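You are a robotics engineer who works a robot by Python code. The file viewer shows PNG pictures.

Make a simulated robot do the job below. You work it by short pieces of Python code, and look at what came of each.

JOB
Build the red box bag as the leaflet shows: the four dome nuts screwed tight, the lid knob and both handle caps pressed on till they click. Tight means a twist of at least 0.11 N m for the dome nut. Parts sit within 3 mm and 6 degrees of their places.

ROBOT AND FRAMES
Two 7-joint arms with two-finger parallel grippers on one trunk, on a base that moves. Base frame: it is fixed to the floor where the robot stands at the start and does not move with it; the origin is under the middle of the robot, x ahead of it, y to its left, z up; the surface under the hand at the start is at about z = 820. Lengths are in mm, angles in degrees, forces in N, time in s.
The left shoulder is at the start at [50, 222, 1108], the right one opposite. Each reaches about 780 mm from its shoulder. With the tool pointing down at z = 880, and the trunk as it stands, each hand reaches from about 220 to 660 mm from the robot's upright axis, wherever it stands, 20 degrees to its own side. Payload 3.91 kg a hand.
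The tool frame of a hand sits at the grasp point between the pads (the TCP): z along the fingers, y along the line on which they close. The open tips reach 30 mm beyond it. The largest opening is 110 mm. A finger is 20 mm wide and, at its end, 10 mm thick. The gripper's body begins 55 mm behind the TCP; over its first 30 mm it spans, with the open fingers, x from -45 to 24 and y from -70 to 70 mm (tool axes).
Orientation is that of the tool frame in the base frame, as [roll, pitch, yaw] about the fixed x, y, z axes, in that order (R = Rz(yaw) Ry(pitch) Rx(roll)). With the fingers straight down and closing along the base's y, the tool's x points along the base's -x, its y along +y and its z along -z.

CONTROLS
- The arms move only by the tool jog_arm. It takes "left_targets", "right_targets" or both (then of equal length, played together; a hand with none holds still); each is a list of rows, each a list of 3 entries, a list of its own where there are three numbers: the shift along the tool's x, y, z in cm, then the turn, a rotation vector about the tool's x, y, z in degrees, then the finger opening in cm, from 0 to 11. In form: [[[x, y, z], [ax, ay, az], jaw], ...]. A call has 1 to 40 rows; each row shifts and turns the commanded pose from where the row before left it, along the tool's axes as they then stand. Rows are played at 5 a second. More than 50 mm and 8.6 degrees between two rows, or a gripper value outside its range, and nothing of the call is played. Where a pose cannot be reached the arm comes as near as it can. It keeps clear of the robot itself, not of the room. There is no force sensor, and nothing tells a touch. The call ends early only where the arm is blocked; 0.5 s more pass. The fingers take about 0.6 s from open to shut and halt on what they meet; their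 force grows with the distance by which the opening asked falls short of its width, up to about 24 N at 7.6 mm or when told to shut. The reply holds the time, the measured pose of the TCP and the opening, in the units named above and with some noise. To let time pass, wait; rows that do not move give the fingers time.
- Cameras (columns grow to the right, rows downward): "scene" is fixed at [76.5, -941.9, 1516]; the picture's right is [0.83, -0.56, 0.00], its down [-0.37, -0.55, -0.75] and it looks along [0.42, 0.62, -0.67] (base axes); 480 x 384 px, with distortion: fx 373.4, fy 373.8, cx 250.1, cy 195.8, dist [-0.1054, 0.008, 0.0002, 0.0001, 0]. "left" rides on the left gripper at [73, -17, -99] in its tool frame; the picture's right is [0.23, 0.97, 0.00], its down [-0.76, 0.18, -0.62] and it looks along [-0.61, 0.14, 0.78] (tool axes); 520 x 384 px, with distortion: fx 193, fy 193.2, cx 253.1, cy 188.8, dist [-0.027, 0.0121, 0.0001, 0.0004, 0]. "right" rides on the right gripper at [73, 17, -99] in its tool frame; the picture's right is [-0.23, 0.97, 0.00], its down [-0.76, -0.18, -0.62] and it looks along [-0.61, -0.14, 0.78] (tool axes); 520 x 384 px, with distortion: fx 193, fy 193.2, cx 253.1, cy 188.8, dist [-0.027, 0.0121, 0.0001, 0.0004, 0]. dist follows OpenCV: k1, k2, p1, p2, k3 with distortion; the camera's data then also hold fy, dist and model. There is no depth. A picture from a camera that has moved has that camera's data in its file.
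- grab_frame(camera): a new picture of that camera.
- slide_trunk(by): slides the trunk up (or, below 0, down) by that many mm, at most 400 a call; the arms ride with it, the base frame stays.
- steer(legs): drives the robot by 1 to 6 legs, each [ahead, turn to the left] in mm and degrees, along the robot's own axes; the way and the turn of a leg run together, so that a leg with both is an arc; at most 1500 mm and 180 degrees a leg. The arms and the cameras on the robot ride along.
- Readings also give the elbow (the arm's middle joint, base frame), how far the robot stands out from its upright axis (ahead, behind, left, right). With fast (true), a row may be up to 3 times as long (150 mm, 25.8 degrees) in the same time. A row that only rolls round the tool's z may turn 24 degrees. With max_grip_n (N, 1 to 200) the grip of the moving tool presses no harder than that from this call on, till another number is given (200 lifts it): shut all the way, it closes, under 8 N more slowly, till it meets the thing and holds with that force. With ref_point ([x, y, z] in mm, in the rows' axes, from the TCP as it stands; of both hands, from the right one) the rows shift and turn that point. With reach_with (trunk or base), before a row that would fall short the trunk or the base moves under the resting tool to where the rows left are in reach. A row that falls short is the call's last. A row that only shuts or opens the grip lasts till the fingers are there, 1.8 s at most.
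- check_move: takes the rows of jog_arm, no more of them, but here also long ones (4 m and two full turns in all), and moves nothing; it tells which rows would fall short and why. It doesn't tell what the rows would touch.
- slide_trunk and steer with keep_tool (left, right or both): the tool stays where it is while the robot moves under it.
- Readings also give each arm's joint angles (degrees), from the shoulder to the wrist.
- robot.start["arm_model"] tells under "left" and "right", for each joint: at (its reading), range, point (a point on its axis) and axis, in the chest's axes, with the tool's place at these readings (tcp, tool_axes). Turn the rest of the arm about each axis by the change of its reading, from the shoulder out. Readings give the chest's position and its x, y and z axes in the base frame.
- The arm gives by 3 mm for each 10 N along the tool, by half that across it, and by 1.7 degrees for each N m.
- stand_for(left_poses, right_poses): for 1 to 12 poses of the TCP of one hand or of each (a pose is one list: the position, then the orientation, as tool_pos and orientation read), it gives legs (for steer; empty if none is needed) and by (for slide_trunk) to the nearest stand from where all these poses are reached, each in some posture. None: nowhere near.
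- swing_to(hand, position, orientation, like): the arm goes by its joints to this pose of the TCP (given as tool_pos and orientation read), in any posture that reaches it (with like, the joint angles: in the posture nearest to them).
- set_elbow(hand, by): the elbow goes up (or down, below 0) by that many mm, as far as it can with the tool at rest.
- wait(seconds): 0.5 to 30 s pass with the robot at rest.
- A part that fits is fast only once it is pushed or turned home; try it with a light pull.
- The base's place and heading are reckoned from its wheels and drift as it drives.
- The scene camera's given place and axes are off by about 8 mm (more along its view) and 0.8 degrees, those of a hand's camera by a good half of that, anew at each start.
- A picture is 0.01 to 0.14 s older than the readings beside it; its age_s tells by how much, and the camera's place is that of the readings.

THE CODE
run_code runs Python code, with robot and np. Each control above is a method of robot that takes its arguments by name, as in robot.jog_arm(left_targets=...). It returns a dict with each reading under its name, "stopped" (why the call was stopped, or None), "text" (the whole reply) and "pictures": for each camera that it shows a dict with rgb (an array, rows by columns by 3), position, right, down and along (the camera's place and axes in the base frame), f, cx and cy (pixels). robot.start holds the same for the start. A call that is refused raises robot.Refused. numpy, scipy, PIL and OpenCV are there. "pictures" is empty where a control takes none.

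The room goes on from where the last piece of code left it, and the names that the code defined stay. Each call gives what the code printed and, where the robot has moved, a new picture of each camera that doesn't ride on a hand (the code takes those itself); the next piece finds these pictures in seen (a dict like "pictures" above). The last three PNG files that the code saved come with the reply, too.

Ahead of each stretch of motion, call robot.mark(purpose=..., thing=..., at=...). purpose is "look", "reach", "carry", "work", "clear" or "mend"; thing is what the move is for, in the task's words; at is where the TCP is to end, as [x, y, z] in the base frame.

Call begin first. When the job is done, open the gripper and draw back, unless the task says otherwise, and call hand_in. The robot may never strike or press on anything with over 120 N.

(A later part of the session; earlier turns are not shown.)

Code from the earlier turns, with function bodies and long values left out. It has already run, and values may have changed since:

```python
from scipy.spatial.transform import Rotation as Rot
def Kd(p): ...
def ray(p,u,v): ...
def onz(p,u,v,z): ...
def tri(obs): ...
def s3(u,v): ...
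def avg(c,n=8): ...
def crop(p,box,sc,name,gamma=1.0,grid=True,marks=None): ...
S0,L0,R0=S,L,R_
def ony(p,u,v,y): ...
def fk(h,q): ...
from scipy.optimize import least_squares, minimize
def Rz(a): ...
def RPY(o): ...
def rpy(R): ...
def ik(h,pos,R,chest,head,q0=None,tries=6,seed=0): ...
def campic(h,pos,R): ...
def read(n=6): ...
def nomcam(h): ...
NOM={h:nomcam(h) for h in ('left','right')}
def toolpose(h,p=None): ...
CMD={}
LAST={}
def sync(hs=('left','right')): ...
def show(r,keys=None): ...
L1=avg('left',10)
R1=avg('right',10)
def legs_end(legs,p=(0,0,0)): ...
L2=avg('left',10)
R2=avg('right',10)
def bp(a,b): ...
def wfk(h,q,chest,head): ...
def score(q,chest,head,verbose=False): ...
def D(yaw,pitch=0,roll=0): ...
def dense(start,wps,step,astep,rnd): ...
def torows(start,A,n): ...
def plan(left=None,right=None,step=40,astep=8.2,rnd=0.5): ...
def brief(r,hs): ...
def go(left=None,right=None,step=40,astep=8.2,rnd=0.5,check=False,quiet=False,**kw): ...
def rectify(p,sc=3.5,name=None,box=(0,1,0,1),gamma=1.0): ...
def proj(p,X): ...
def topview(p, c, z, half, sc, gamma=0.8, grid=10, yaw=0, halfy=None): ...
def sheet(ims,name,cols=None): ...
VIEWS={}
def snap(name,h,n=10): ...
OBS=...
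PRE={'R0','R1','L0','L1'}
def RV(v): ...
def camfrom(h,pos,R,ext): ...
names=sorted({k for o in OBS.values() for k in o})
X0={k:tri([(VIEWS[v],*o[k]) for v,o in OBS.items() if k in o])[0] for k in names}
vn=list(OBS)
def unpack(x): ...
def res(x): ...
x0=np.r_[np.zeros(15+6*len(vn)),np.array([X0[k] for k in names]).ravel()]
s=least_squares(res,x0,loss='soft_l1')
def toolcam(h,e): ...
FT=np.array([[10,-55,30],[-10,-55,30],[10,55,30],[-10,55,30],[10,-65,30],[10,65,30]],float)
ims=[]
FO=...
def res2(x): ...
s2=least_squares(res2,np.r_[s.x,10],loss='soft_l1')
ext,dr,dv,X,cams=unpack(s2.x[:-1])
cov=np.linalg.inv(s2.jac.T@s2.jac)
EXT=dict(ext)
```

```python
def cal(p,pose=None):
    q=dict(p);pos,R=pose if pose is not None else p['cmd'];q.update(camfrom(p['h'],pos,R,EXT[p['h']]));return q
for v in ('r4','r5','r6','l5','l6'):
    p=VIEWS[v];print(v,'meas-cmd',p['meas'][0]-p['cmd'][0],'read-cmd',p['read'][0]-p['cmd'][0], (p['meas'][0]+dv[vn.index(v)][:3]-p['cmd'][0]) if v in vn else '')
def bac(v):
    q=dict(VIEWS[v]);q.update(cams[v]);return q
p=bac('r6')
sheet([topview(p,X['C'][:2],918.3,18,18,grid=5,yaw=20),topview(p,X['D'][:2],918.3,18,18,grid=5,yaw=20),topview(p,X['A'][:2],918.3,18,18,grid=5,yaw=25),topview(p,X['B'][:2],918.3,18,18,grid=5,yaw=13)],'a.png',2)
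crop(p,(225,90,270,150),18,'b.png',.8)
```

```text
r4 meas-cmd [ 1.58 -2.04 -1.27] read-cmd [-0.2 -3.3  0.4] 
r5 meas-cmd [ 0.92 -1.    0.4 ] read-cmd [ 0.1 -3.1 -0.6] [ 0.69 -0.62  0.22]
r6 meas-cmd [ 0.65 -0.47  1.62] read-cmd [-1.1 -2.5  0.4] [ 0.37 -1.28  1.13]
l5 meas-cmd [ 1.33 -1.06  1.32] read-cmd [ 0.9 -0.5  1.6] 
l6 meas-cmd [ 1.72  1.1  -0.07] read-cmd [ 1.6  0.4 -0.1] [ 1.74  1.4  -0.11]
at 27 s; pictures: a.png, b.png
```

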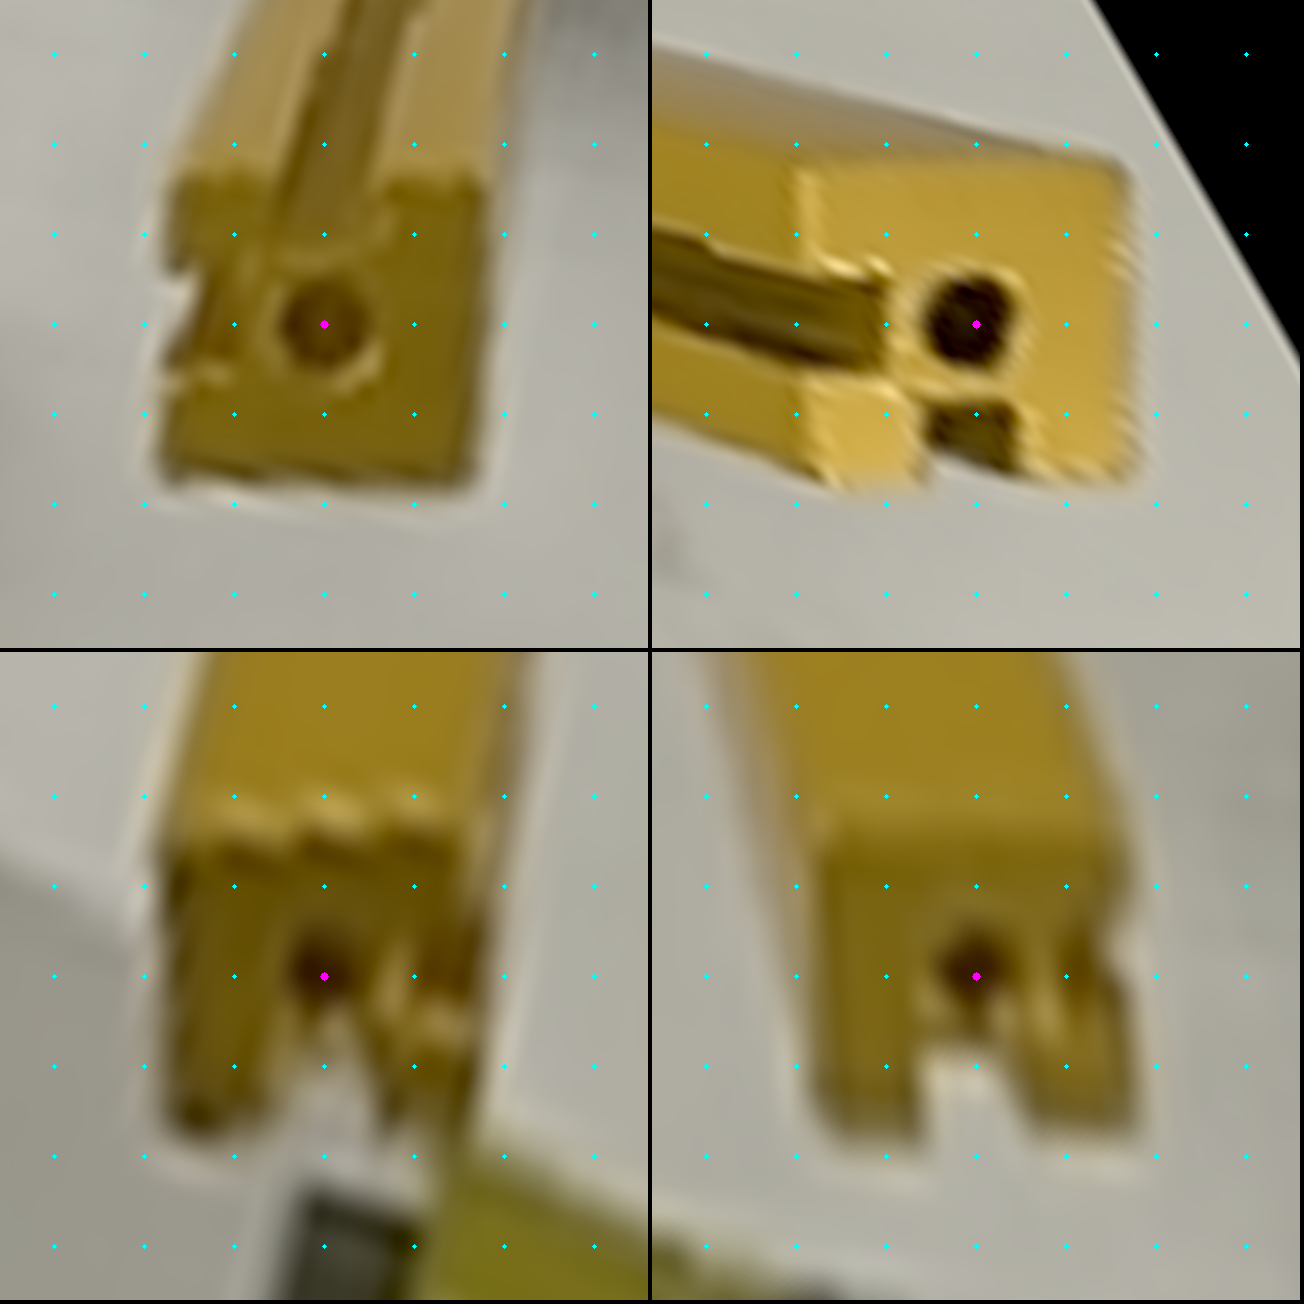

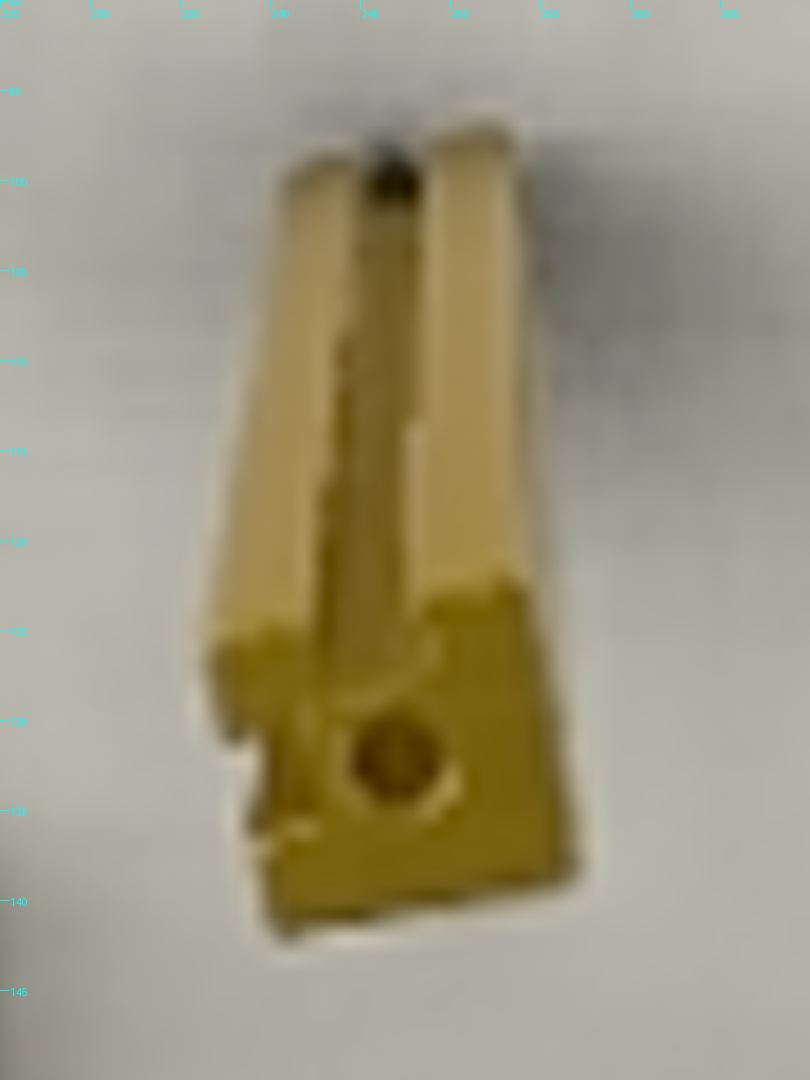

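```python
from scipy.ndimage import map_coordinates, spline_filter
from PIL import ImageDraw
def coef(p):
    if 'coef' not in p: p['coef']=[spline_filter(np.asarray(p['rgb'][...,c],float),3) for c in range(3)]
    return p['coef']
def samp(p,uv):
    sh=uv.shape[:-1];uv=uv.reshape(-1,2)
    return np.stack([map_coordinates(c,[uv[:,1],uv[:,0]],order=3,prefilter=False,mode='nearest') for c in coef(p)],-1).reshape(*sh,3)
def box(c,R,hs): return (np.array(c,float),np.array(R,float),np.array(hs,float))
def hidden(o,Xs,boxes,infl=0):
    m=np.zeros(len(Xs),bool)
    for c,R,hs in boxes:
        a=(o-c)@R;d=(Xs-o)@R;d=np.where(np.abs(d)<1e-9,1e-9,d);h=hs+infl
        t1=(-h-a)/d;t2=(h-a)/d;tn=np.minimum(t1,t2).max(1);tf=np.maximum(t1,t2).min(1)
        m|=(tn<tf)&(tn<1)&(tf>0)
    return m
def gripboxes(pos,R,w):
    B=[]
    for s_ in (-1,1):
        B.append(box(pos+R@[0,s_*(w/2+5.5),15],R,[10.5,5.5,15.5]));B.append(box(pos+R@[0,s_*(w/2+9),-25],R,[12,9,30]))
    B.append(box(pos+R@[-10,0,-70],R,[35,72,17]));return B
def findedges(p,cam,segs,occ,search=2.5,thr=5,gap=2.5):
    # segs: list of (P0,P1,kind); kind 'e' step edge; number = rod radius
    out=[];o=cam['position']
    for k,(P0,P1,kind) in enumerate(segs):
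        if min((P0-o)@cam['along'],(P1-o)@cam['along'])<20: continue
        u=proj(cam,[P0,P1]);n=int(min(np.linalg.norm(u[1]-u[0]),400)/gap)
        if n<1: continue
        t=(np.arange(n)+.5)/n;Xs=P0+np.outer(t,P1-P0);u=proj(cam,Xs);T=proj(cam,Xs+(P1-P0)*1e-3)-u;T/=np.linalg.norm(T,axis=1)[:,None];N=np.c_[-T[:,1],T[:,0]]
        c=(Xs-o);ang=np.linalg.norm(np.cross(c,cam['along']),axis=1)/(c@cam['along'])
        ok=(u[:,0]>5)&(u[:,0]<p['rgb'].shape[1]-6)&(u[:,1]>5)&(u[:,1]<p['rgb'].shape[0]-6)&~hidden(o,Xs,occ,2.0)&(ang<1.8)
        if not ok.any(): continue
        t,u,T,N,Xs=t[ok],u[ok],T[ok],N[ok],Xs[ok]
        if kind=='e': rp=np.zeros(len(t))
        else:
            side=np.cross(P1-P0,Xs-o);side/=np.linalg.norm(side,axis=1)[:,None]
            rp=np.abs(((proj(cam,Xs+side*kind)-u)*N).sum(1))
        ss=np.arange(-search,search+.01,.1)
        def grad(off):
            uv=u[:,None,None,:]+N[:,None,None,:]*(ss[None,:,None,None]+off[:,None,None,None])+T[:,None,None,:]*np.array([-1,0,1.])[None,None,:,None]
            return np.linalg.norm((samp(p,uv+N[:,None,None,:]*.5)-samp(p,uv-N[:,None,None,:]*.5)).mean(2),axis=2)
        g=grad(rp) if kind=='e' else np.sqrt(grad(np.maximum(rp,.9))*grad(-np.maximum(rp,.9)))
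        i=(g*np.exp(-.5*(ss/(search*1.2))**2)).argmax(1)
        for j in range(len(t)):
            a=i[j]
            while 0<a<len(ss)-1 and max(g[j,a-1],g[j,a+1])>g[j,a]: a+=1 if g[j,a+1]>g[j,a-1] else -1
            if 0<a<len(ss)-1 and g[j,a]>thr: out.append((k,t[j],*(u[j]+N[j]*ss[a]),*N[j],g[j,a]))
    return np.array(out).reshape(-1,7)
def eres(cam,segs,E):
    if len(E)==0: return np.zeros(0)
    k=E[:,0].astype(int);A=np.array([s_[0] for s_ in segs])[k];B=np.array([s_[1] for s_ in segs])[k]
    return ((proj(cam,A+(B-A)*E[:,1:2])-E[:,2:4])*E[:,4:6]).sum(1)
def overlay(p,cam,segs,E=None,bx=None,sc=None,name=None,gamma=.8,pad=8,pts=None):
    if bx is None:
        u=proj(cam,np.array([s_[0] for s_ in segs]+[s_[1] for s_ in segs]));lo=np.maximum(u.min(0)-pad,0).astype(int);hi=np.minimum(u.max(0)+pad,[520,384]).astype(int);bx=(lo[0],lo[1],hi[0],hi[1])
    sc=sc or min(1400/(bx[2]-bx[0]),1000/(bx[3]-bx[1]),16)
    I=crop(p,bx,sc,None,gamma,marks=None if pts is None else proj(cam,pts));Dr=ImageDraw.Draw(I)
    for P0,P1,_ in segs:
        u=(proj(cam,P0+np.outer(np.linspace(0,1,12),P1-P0))-bx[:2])*sc;Dr.line([tuple(a) for a in u],fill=(0,255,0))
    if E is not None:
        for e in E:
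            x,y=(e[2:4]-bx[:2])*sc;Dr.ellipse([x-1.5,y-1.5,x+1.5,y+1.5],fill=(0,80,255))
    if name: I.save(name)
    return I
def boxsegs(c,R,hs,o,trim=1.5,which='all'):
    # visible edges of a box from o ; 'sil' only silhouette
    c=np.array(c,float);hs=np.array(hs,float);l=(o-c)@R;S_=[]
    for ax in range(3):
        a,b=[i for i in range(3) if i!=ax]
        for sa in (-1,1):
            for sb in (-1,1):
                va=sa*l[a]>hs[a];vb=sb*l[b]>hs[b]
                S_.append((ax,a,b,sa,sb,va,vb))
    return [(ax,a,b,sa,sb) for ax,a,b,sa,sb,va,vb in S_ if ((va!=vb) if which=='sil' else (va or vb))]
def mkseg(c,R,hs,sel,trim=1.5):
    out=[]
    for ax,a,b,sa,sb in sel:
        v=np.zeros(3);v[a]=sa*hs[a];v[b]=sb*hs[b];e=np.zeros(3);e[ax]=max(hs[ax]-trim,.1)
        out.append((c+R@(v-e),c+R@(v+e),'e'))
    return out
ROD={'NR':(-45,-90),'FR':(45,-90),'FL':(45,90),'NL':(-45,90)}
crop(VIEWS['r6'],(60,100,230,250),8,'a.png',.8)
```

```text
at 27 s; pictures: a.png
```

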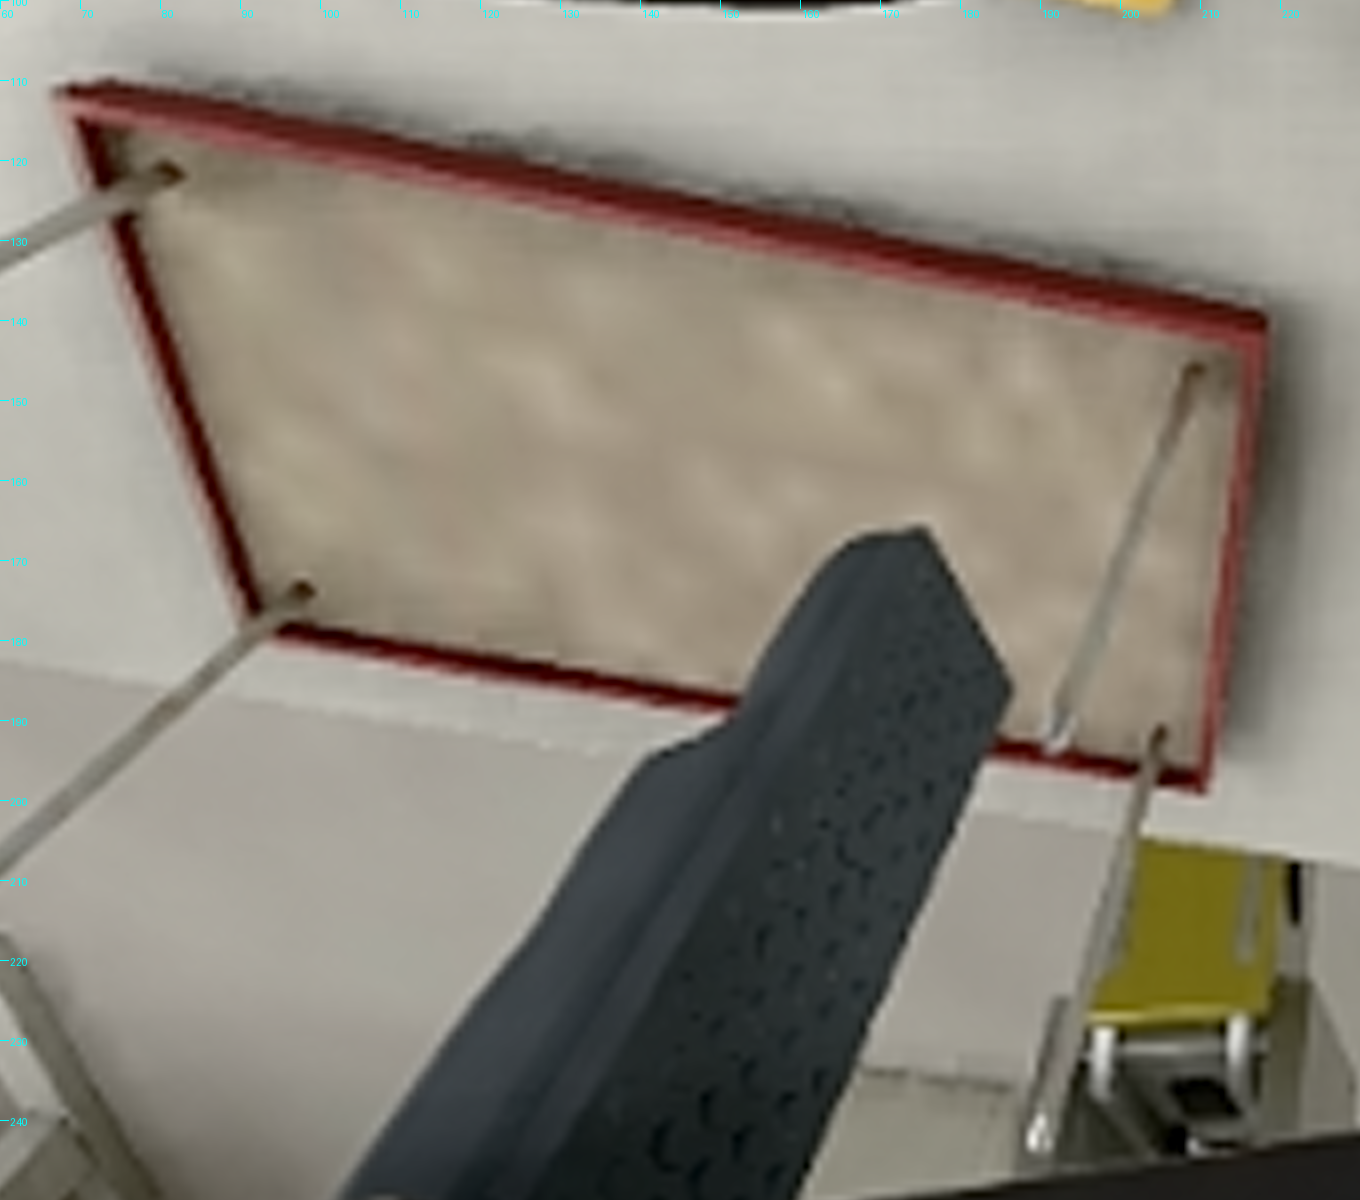

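```python
def basesegs(b,dm,o,rods=ROD,rodz=(8,4)):
    x,y,yaw=b;hx,hy,tk,zt,zf,zr,ztip=dm;Rb=Rz(yaw);c=np.array([x,y,0]);l=(o-c)@Rb;S_=[]
    W_=lambda v:c+Rb@np.array(v,float)
    for ax,h,g in ((0,hx,hy),(1,hy,hx)):
        for s_ in (-1,1):
            def sg(d,z,tr):
                a=[0,0,z];b_=[0,0,z];a[ax]=b_[ax]=s_*d;a[1-ax]=-(g-tr);b_[1-ax]=g-tr;S_.append((W_(a),W_(b_),'e'))
            if s_*l[ax]>h+1: sg(h,zt,5);sg(h-tk,zr,12)
            else: sg(h,zr,5);sg(h-tk,zf if s_*l[ax]<h-tk else zr,12)
    for k,(a,b_) in rods.items(): S_.append((W_([a,b_,zf+rodz[0]]),W_([a,b_,ztip-rodz[1]]),2.0))
    return S_
b0=np.array([503.9,17.9,-5.4]);dm0=np.array([58,103,3,820.5,829,834,942.])
for v in ('r6',):
    p=VIEWS[v];c=cams[v];sg=basesegs(b0,dm0,c['position']);E=findedges(p,c,sg,gripboxes(*p['meas'],110),2.0)
    overlay(p,c,sg,E,name='a.png')
for v in ('l6',):
    p=VIEWS[v];c=cams[v];sg=basesegs(b0,dm0,c['position']);E=findedges(p,c,sg,gripboxes(*p['meas'],110),2.0)
    overlay(p,c,sg,E,name='b.png')
```

```text
at 27 s; pictures: a.png, b.png
```

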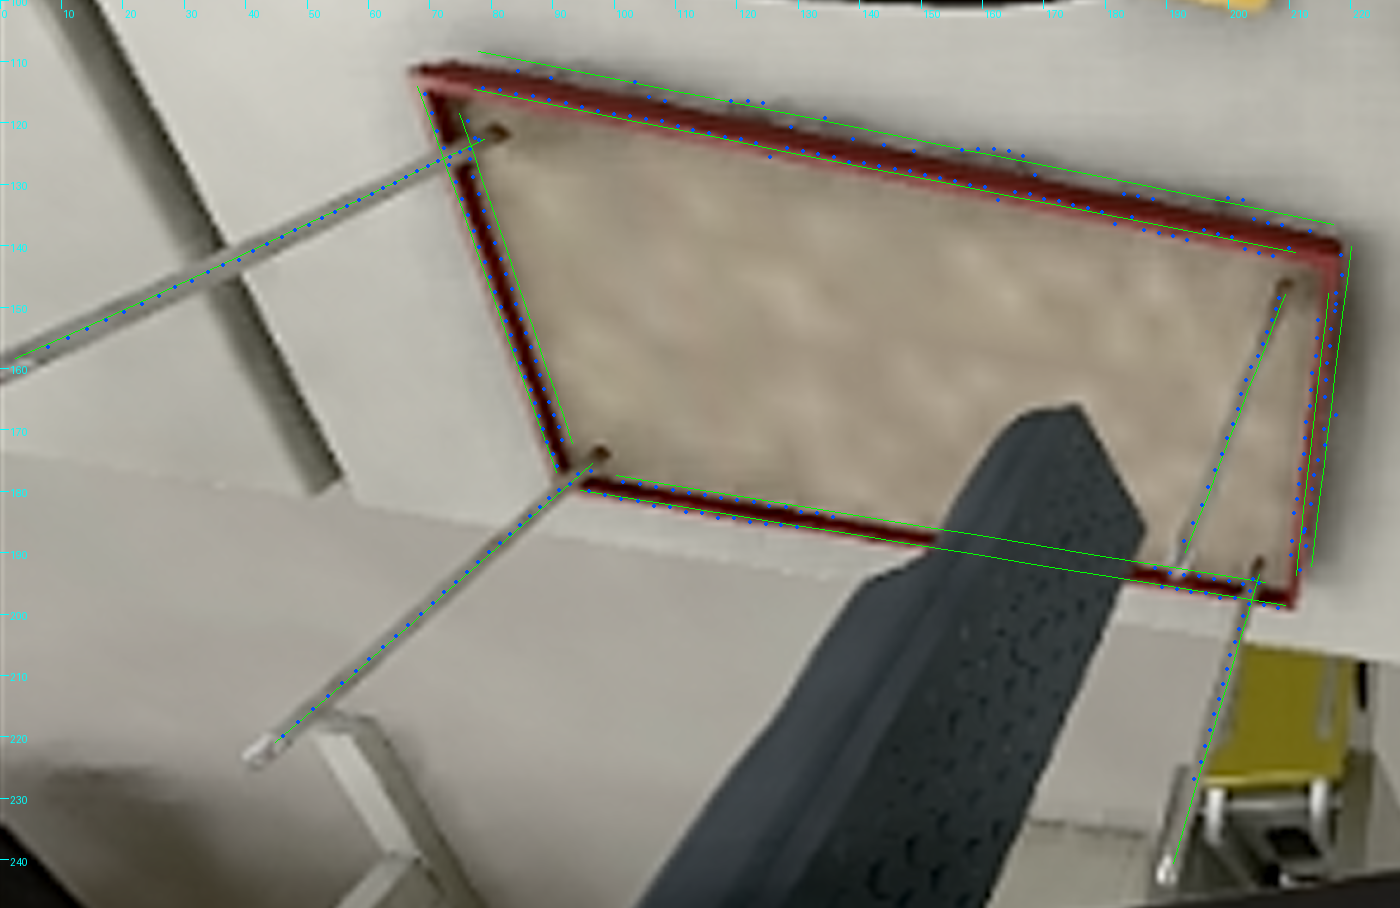

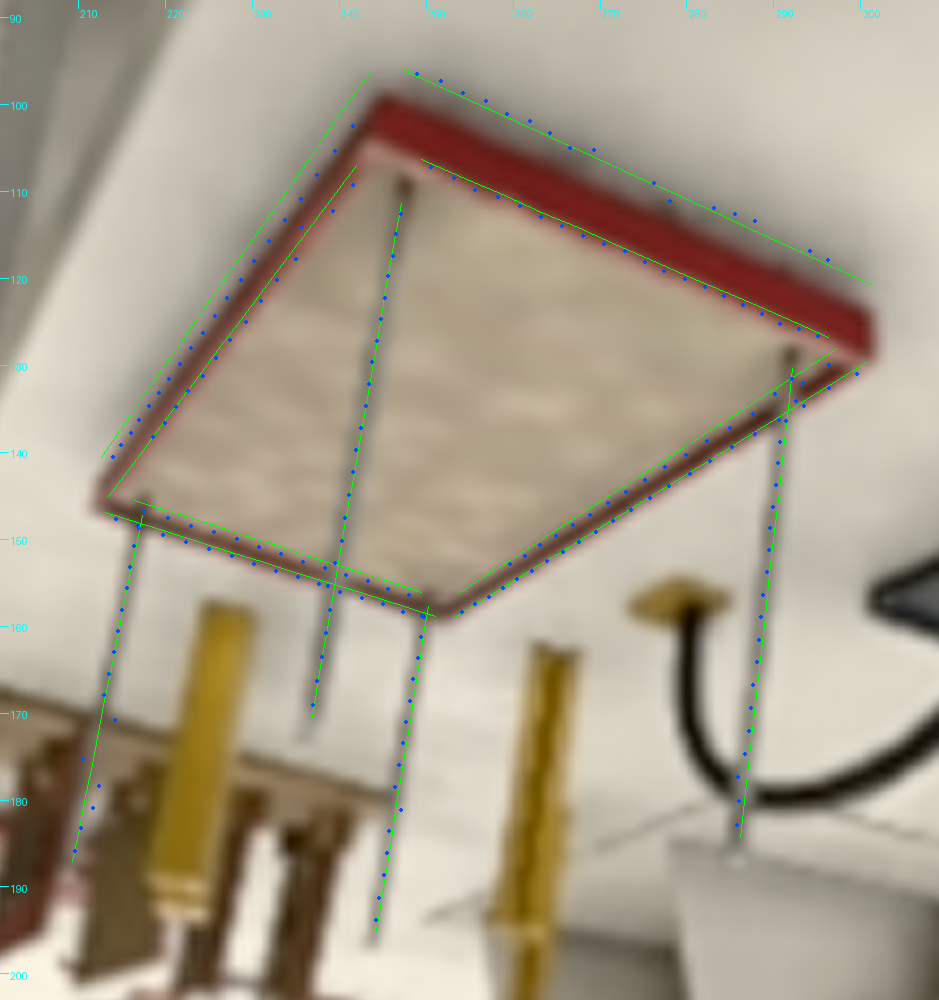

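```python
CHN={'r':np.array([[1,-1,0.]]),'y':np.array([[0,1,-1.]]),'e':np.eye(3)}
def findedges(p,cam,segs,occ,search=2.5,thr=5,gap=2.5,infl=2.0):
    out=[];o=cam['position']
    for k,(P0,P1,kind) in enumerate(segs):
        if min((P0-o)@cam['along'],(P1-o)@cam['along'])<20: continue
        u=proj(cam,[P0,P1]);n=int(min(np.linalg.norm(u[1]-u[0]),400)/gap)
        if n<1: continue
        t=(np.arange(n)+.5)/n;Xs=P0+np.outer(t,P1-P0);u=proj(cam,Xs);T=proj(cam,Xs+(P1-P0)*1e-3)-u;T/=np.linalg.norm(T,axis=1)[:,None];N=np.c_[-T[:,1],T[:,0]]
        c=(Xs-o);ang=np.linalg.norm(np.cross(c,cam['along']),axis=1)/(c@cam['along'])
        ok=(u[:,0]>5)&(u[:,0]<p['rgb'].shape[1]-6)&(u[:,1]>5)&(u[:,1]<p['rgb'].shape[0]-6)&~hidden(o,Xs,occ,infl)&(ang<1.8)
        if not ok.any(): continue
        t,u,T,N,Xs=t[ok],u[ok],T[ok],N[ok],Xs[ok];st=isinstance(kind,str)
        if st: rp=np.zeros(len(t));M=CHN[kind]
        else:
            side=np.cross(P1-P0,Xs-o);side/=np.linalg.norm(side,axis=1)[:,None];M=CHN['e']
            rp=np.abs(((proj(cam,Xs+side*kind)-u)*N).sum(1))
        ss=np.arange(-search,search+.01,.1)
        def grad(off):
            uv=u[:,None,None,:]+N[:,None,None,:]*(ss[None,:,None,None]+off[:,None,None,None])+T[:,None,None,:]*np.array([-1,0,1.])[None,None,:,None]
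            return np.linalg.norm((samp(p,uv+N[:,None,None,:]*.6)-samp(p,uv-N[:,None,None,:]*.6)).mean(2)@M.T,axis=2)
        g=grad(rp) if st else np.sqrt(grad(np.maximum(rp,.9))*grad(-np.maximum(rp,.9)))
        i=(g*np.exp(-.5*(ss/(search*1.0))**2)).argmax(1)
        for j in range(len(t)):
            a=i[j]
            while 0<a<len(ss)-1 and max(g[j,a-1],g[j,a+1])>g[j,a]: a+=1 if g[j,a+1]>g[j,a-1] else -1
            if 0<a<len(ss)-1 and g[j,a]>thr: out.append((k,t[j],*(u[j]+N[j]*ss[a]),*N[j],g[j,a]))
    return np.array(out).reshape(-1,7)
def basesegs(b,dm,o,rods=ROD,rodz=(12,4)):
    x,y,yaw=b;hx,hy,tk,zt,zf,zr,ztip=dm;Rb=Rz(yaw);c=np.array([x,y,0]);l=(o-c)@Rb;S_=[]
    W_=lambda v:c+Rb@np.array(v,float)
    for ax,h,g in ((0,hx,hy),(1,hy,hx)):
        for s_ in (-1,1):
            def sg(d,z,tr):
                a=[0,0,z];b_=[0,0,z];a[ax]=b_[ax]=s_*d;a[1-ax]=-(g-tr);b_[1-ax]=g-tr;S_.append((W_(a),W_(b_),'r'))
            if s_*l[ax]>h+1: sg(h,zt,5);sg(h-tk,zr,12)
            else: sg(h,zr,5);sg(h-tk,zf if s_*l[ax]<h-tk else zr,12)
    for k,(a,b_) in rods.items(): S_.append((W_([a,b_,zf+rodz[0]]),W_([a,b_,ztip-rodz[1]]),2.0))
    return S_
def postsel(c,yaw,o,Lp=96,R=None):
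    R=Rz(yaw) if R is None else R
    return boxsegs(c,R,[9,9,Lp/2],o,which='sil')
def postsegs(c,R,sel,hw=9,Lp=96):
    S_=[]
    for (ax,a,b,sa,sb),s_ in zip(sel,mkseg(np.array(c,float),R,np.array([hw,hw,Lp/2]),sel,1.0)): S_.append((s_[0],s_[1],'y'))
    return S_
def drift(v,pos,R,dr):
    if v in PRE: return Rz(dr[2])@(pos-[500,0,0])+[500+dr[0],dr[1],0],Rz(dr[2])@R
    return pos,R
x=np.r_[s2.x,b0,[58,103,3,826,832,837,942.]]
n2=len(s2.x);ev=['R0','R1','r5','r6','l6','L1','L2']
for it in range(3):
    ext,dr,dv,X,cams=unpack(x[:n2-1]);ED={};OO={}
    for v in ev:
        p=VIEWS[v];c=cams[v];OO[v]=c['position'];sg=basesegs(x[n2:n2+3],x[n2+3:],OO[v]);pp=drift(v,*p['meas'],dr)
        occ=gripboxes(*pp,110)+[box([*X[k][:2],870],Rz(20),[9,9,48]) for k in 'ABC']
        ED[v]=findedges(p,c,sg,occ,2.0 if it==0 else 1.3)
    def res3(x):
        r=[res2(x[:n2])];ext,dr,dv,X,cams=unpack(x[:n2-1]);b=x[n2:n2+3];dm=x[n2+3:]
        for v in ev: r.append(eres(cams[v],basesegs(b,dm,OO[v]),ED[v])/(.5 if VIEWS[v]['h']=='right' else .8))
        for k,(a,b_) in ROD.items():
            w=np.r_[b[:2],0]+Rz(b[2])@[a,b_,0];r.append((X['f'+k]-w-[0,0,dm[4]])/[.5,.5,1.]);r.append((X['t'+k]-w-[0,0,dm[6]])/[.5,.5,1.])
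        return np.concatenate(r)
    s3_=least_squares(res3,x,loss='soft_l1',max_nfev=12);x=s3_.x
ext,dr,dv,X,cams=unpack(x[:n2-1]);print(ext,dr,x[n2:]);print(dv)
for v in ev: e=eres(cams[v],basesegs(x[n2:n2+3],x[n2+3:],OO[v]),ED[v]);print(v,len(e),np.median(np.abs(e)))
for k in 'ABCD': print(k,X[k])
v='r6';overlay(VIEWS[v],cams[v],basesegs(x[n2:n2+3],x[n2+3:],OO[v]),ED[v],name='a.png')
```

```text
{'right': array([-5.31, -1.99,  8.67, -0.45,  0.57, -0.37]), 'left': array([-2.18,  1.24, -1.59, -0.16,  0.57, -0.11])} [-3.29  5.23  0.06] [503.09  18.98  -5.43  58.05 102.93   4.23 825.07 830.22 833.59 939.79]
[[ 0.21 -0.45  0.02 -0.01  0.02  0.  ]
 [-0.57  0.26  0.48  0.05  0.08 -0.01]
 [ 0.22 -0.5  -0.17 -0.05 -0.03 -0.01]
 [-0.01 -0.43 -0.04  0.    0.04  0.02]
 [-0.45 -0.59 -1.29 -0.09 -0.    0.02]
 [-0.46  0.84  0.03  0.12  0.11 -0.03]
 [ 0.26  0.18 -0.07  0.01  0.01  0.04]
 [ 0.95  1.24  0.61  0.05 -0.1   0.02]]
R0 283 0.15334085805365671
R1 228 0.10563991287483317
r5 209 0.10492623084719307
r6 325 0.12809081421230595
l6 210 0.29839704013899004
L1 164 0.2968573447872319
L2 182 0.21729003596835916
A [ 496.51 -170.93  916.54]
B [ 507.83 -222.88  916.36]
C [ 603.25 -127.1   916.87]
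D [ 686.11 -316.94  916.77]
at 27 s; pictures: a.png
```

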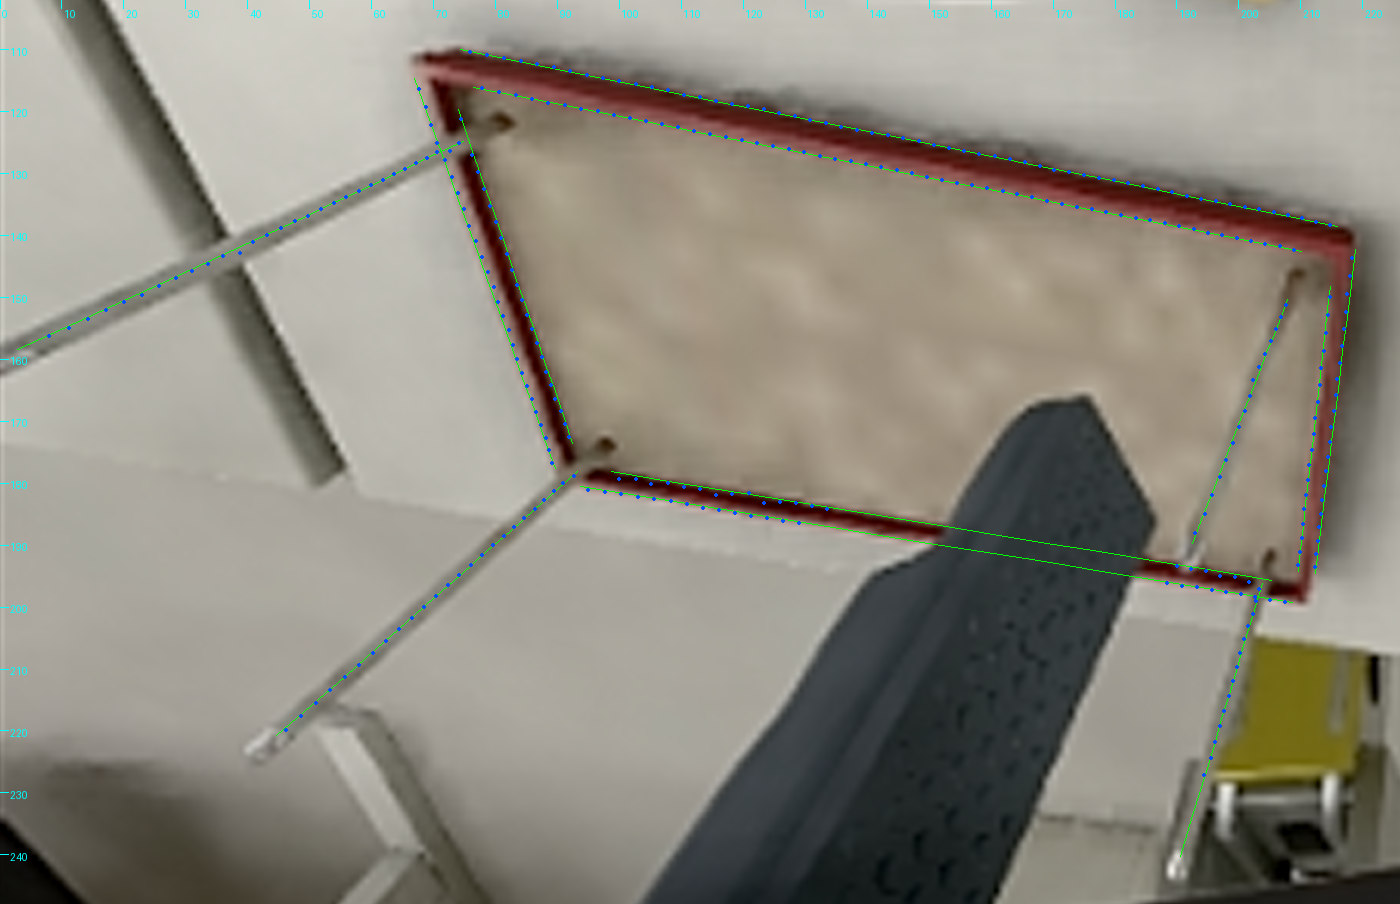

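```python
EXT=dict(ext);BASE=x[n2:n2+3].copy();DM=x[n2+3:].copy();DR=dr.copy();WC=dict(cams);XW=dict(X)
OFF={'right':np.array([0.4,-1.2,0.35]),'left':np.array([1.3,1.7,0.0])}
for h in OFF: CMD[h]=(CMD[h][0]+OFF[h],CMD[h][1])
POST={};g0=dict(A=205,B=195,C=17.5,D=113)
for k in 'ABCD':
    z=np.r_[X[k][:2],g0[k],916.6,96.]
    vs=['r6','r5','R0','R1','R2']
    for it in range(3):
        sel={};E={}
        def sg(z,v): return postsegs([z[0],z[1],z[3]-z[4]/2],Rz(z[2]),sel[v],9,z[4])
        for v in vs:
            sel[v]=postsel([z[0],z[1],868],z[2],WC[v]['position'])
            occ=gripboxes(*drift(v,*VIEWS[v]['meas'],DR),110)+[box([*X[j][:2],870],Rz(20),[9,9,48]) for j in 'ABCD' if j!=k]
            E[v]=findedges(VIEWS[v],WC[v],sg(z,v),occ,1.5,thr=12,gap=1.5)
        f=lambda z:np.concatenate([eres(WC[v],sg(z,v),E[v])/(.3 if v=='r6' else .8) for v in vs]+[(z[:2]-X[k][:2])/.3,[(z[3]-916.6)/.5,(z[4]-96)/1]])
        s_=least_squares(f,z,loss='cauchy');z=s_.x
    POST[k]=z;print(k,z,len(s_.fun),np.median(np.abs(s_.fun)))
    if k=='C': overlay(VIEWS['r6'],WC['r6'],sg(z,'r6'),E['r6'],name='a.png')
```

```text
A [ 497.45 -171.02  204.86  916.04   96.87] 162 0.36348666928539375
B [ 507.79 -222.53  196.1   916.22   98.46] 156 0.50040215193331
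C [ 603.14 -127.53   16.56  915.51   96.19] 194 0.5067174283695178
D [ 686.44 -317.1   108.49  916.56   94.76] 203 0.43893789940249134
at 27 s; pictures: a.png
```

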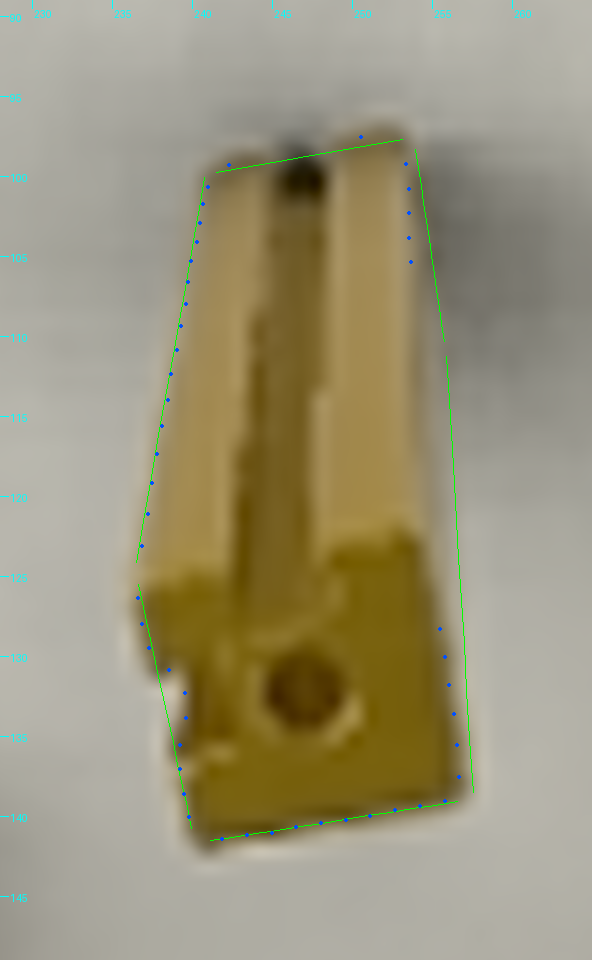

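```python
robot.mark(purpose='reach',thing='corner post',at=[603.3,-127.2,905])
go(right=[([603.3,-127.2,960],D(17),44),([603.3,-127.2,905],D(17),44,25)])
p1=snap('c_open','right')
c=cal(p1);z=POST['C']
sg=postsegs([603.25,-127.1,868.6],Rz(17),boxsegs([603.25,-127.1,868.6],Rz(17),[9,9,48],c['position']))
overlay(p1,c,sg,bx=(190,90,330,250),name='a.png',pts=[[603.25,-127.1,916.6]])
```

```text
right at [ 602.71 -126.39  903.41] rpy [179.8    0.13  17.16] err [-0.59  0.81 -1.59] aerr [-0.23, 0.07, 0.16] w 43.6 q [99.7, 11.0, -129.0, 100.0, -85.4, 52.1, 79.4]
t 28.6 chest [216.5, -173.9, 1233.0] stopped: None
at 29 s; pictures: scene, a.png
```

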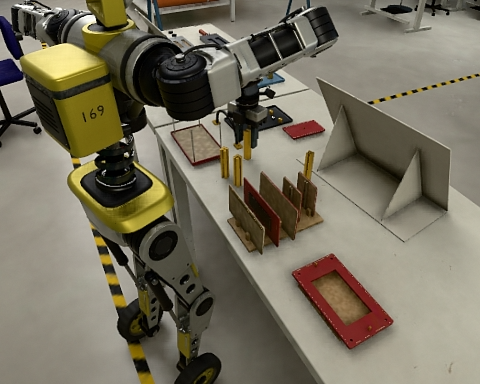

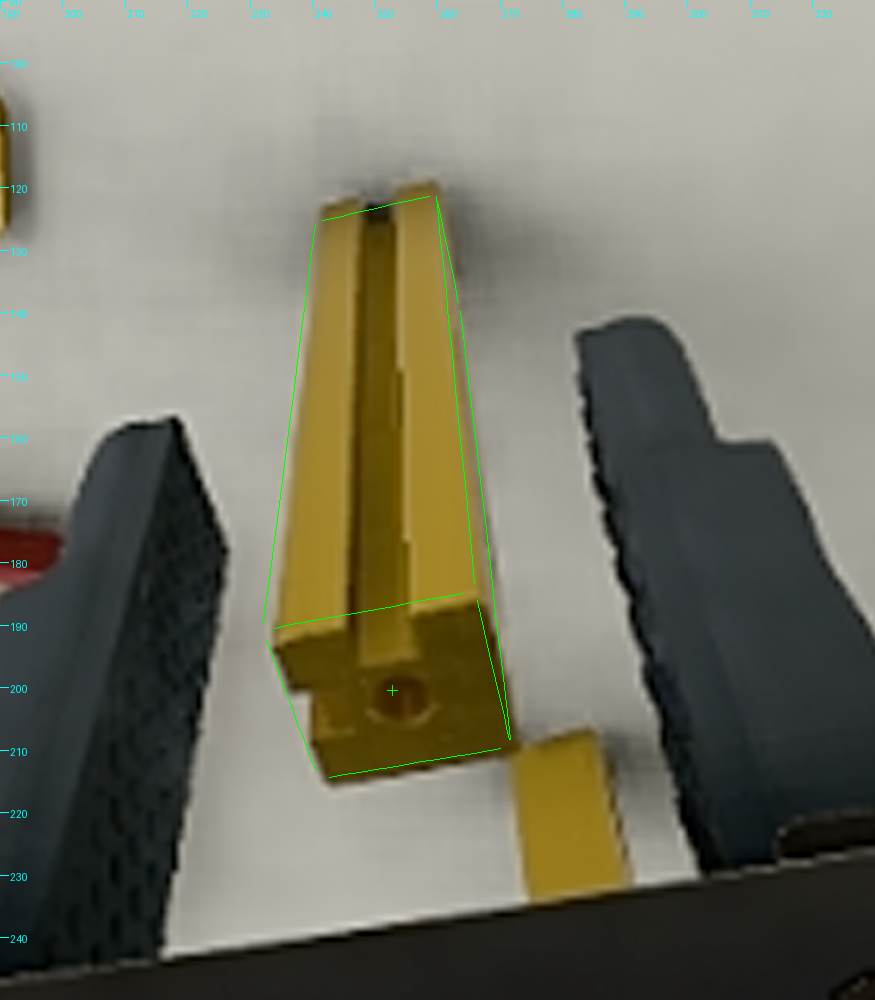

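```python
def postmodel(top,R,Lp,hw=9,gw=2.9,groove_front=True,parts='tfb',side=True):
    # R columns: x toward the camera, y, z up ; top = centre of the top face
    W_=lambda *v:np.array(top)+R@np.array(v,float);S_=[]
    if 'f' in parts:
        for y in (-hw,hw): S_.append((W_(hw,y,-2),W_(hw,y,-Lp+2),'e'))
    if 't' in parts:
        for a,b in ((-hw+1,-3.6),(3.6,hw-1)):
            for s_ in (-1,1):
                S_.append((W_(s_*hw,a,0),W_(s_*hw,b,0),'e'));S_.append((W_(a,s_*hw,0),W_(b,s_*hw,0),'e'))
    if 'b' in parts:
        for a,b in ((-hw+1,-3.6),(3.6,hw-1)): S_.append((W_(hw,a,-Lp),W_(hw,b,-Lp),'e'))
    return S_
def fit(p,cam,model,z0,sig,occ=(),searches=(2.5,1.5,1.0),thr=6,gap=1.0,s=.3,infl=1.0):
    z0=np.array(z0,float);z=z0.copy();sig=np.array(sig,float)
    for se in searches:
        E=findedges(p,cam,model(z),list(occ),se,thr,gap,infl)
        s_=least_squares(lambda z:np.r_[eres(cam,model(z),E)/s,(z-z0)/sig],z,loss='soft_l1');z=s_.x
    e=eres(cam,model(z),E)
    return z,E,(len(e),float(np.median(np.abs(e)).round(2)))
mod=lambda z:postmodel(z[:3],RV([z[4],z[5],0])@Rz(z[3]),z[6],z[7])
z,E,st=fit(p1,c,mod,[603,-127.5,916.6,17,0,0,98,9],[2,2,3,3,.05,.05,5,.02],gripboxes(*CMD['right'],44));print(z,st)
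overlay(p1,c,mod(z),E,bx=(220,110,290,220),name='a.png',pts=[z[:3]])
```

```text
[ 603.72 -127.9   918.24   17.07    0.09   -0.07  103.48    9.  ] (181, 0.19)
at 29 s; pictures: a.png
```

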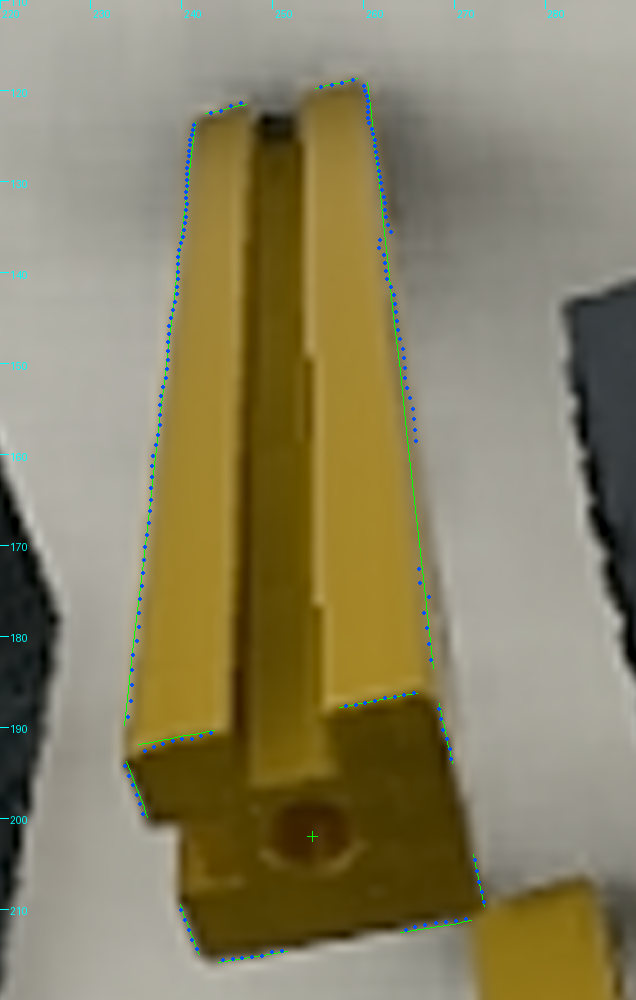

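```python
print(LAST['right_tool_pos'],LAST['right_orientation'],rpy(p1['meas'][1]))
def locate(p,segf,occ=(),sig=(.8,.8,.8,.12,.12,.12),searches=(2.0,1.2),pose=None,extra=None,s=.4):
    h=p['h'];pos0=(p['cmd'][0]+p['meas'][0])/2 if pose is None else pose[0]
    R0_=Rot.from_matrix([p['read'][1],p['meas'][1]]).mean().as_matrix() if pose is None else pose[1]
    cam=lambda d:camfrom(h,pos0+d[:3],RV(d[3:])@R0_,EXT[h]);d=np.zeros(6)
    sg=segf(cam(d)['position']);occ=list(occ)+gripboxes(pos0,R0_,p['w'])
    for se in searches:
        E=findedges(p,cam(d),sg,occ,se)
        s_=least_squares(lambda d:np.r_[eres(cam(d),sg,E)/s,d/sig,extra(cam(d)) if extra else []],d,loss='soft_l1');d=s_.x
    q=dict(p);q.update(cam(d));q['pose']=(pos0+d[:3],RV(d[3:])@R0_);q['E']=E;q['sg']=sg
    e=eres(q,sg,E);sd=np.sqrt(np.diag(np.linalg.inv(s_.jac.T@s_.jac)))
    print('loc',h,'pose-cmd',q['pose'][0]-p['cmd'][0],np.degrees(Rot.from_matrix(q['pose'][1]@p['cmd'][1].T).as_rotvec()),'n',len(e),'med',np.median(np.abs(e)).round(2),'sd',sd)
    return q
q1=locate(p1,lambda o:basesegs(BASE,DM,o))
overlay(p1,q1,q1['sg'],q1['E'],bx=(0,0,520,260),name='a.png',pts=[XW[k] for k in ('hR','hL','A','B','D')])
z,E,st=fit(p1,q1,mod,[603,-127.5,916.6,17,0,0,98,9],[2,2,3,3,.05,.05,5,.2],gripboxes(*CMD['right'],44));print(z,st)
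```

```text
[601.9, -128.5, 903.4] [179.8, 0.2, 17.2] [179.8    0.13  17.16]
loc right pose-cmd [-3.12  1.43 -3.67] [0.11 0.11 0.19] n 267 med 0.22 sd [0.38 0.48 0.62 0.12 0.07 0.09]
[ 602.14 -126.41  916.22   16.59    0.26   -0.03  100.64    8.86] (179, 0.16)
at 29 s; pictures: a.png
```

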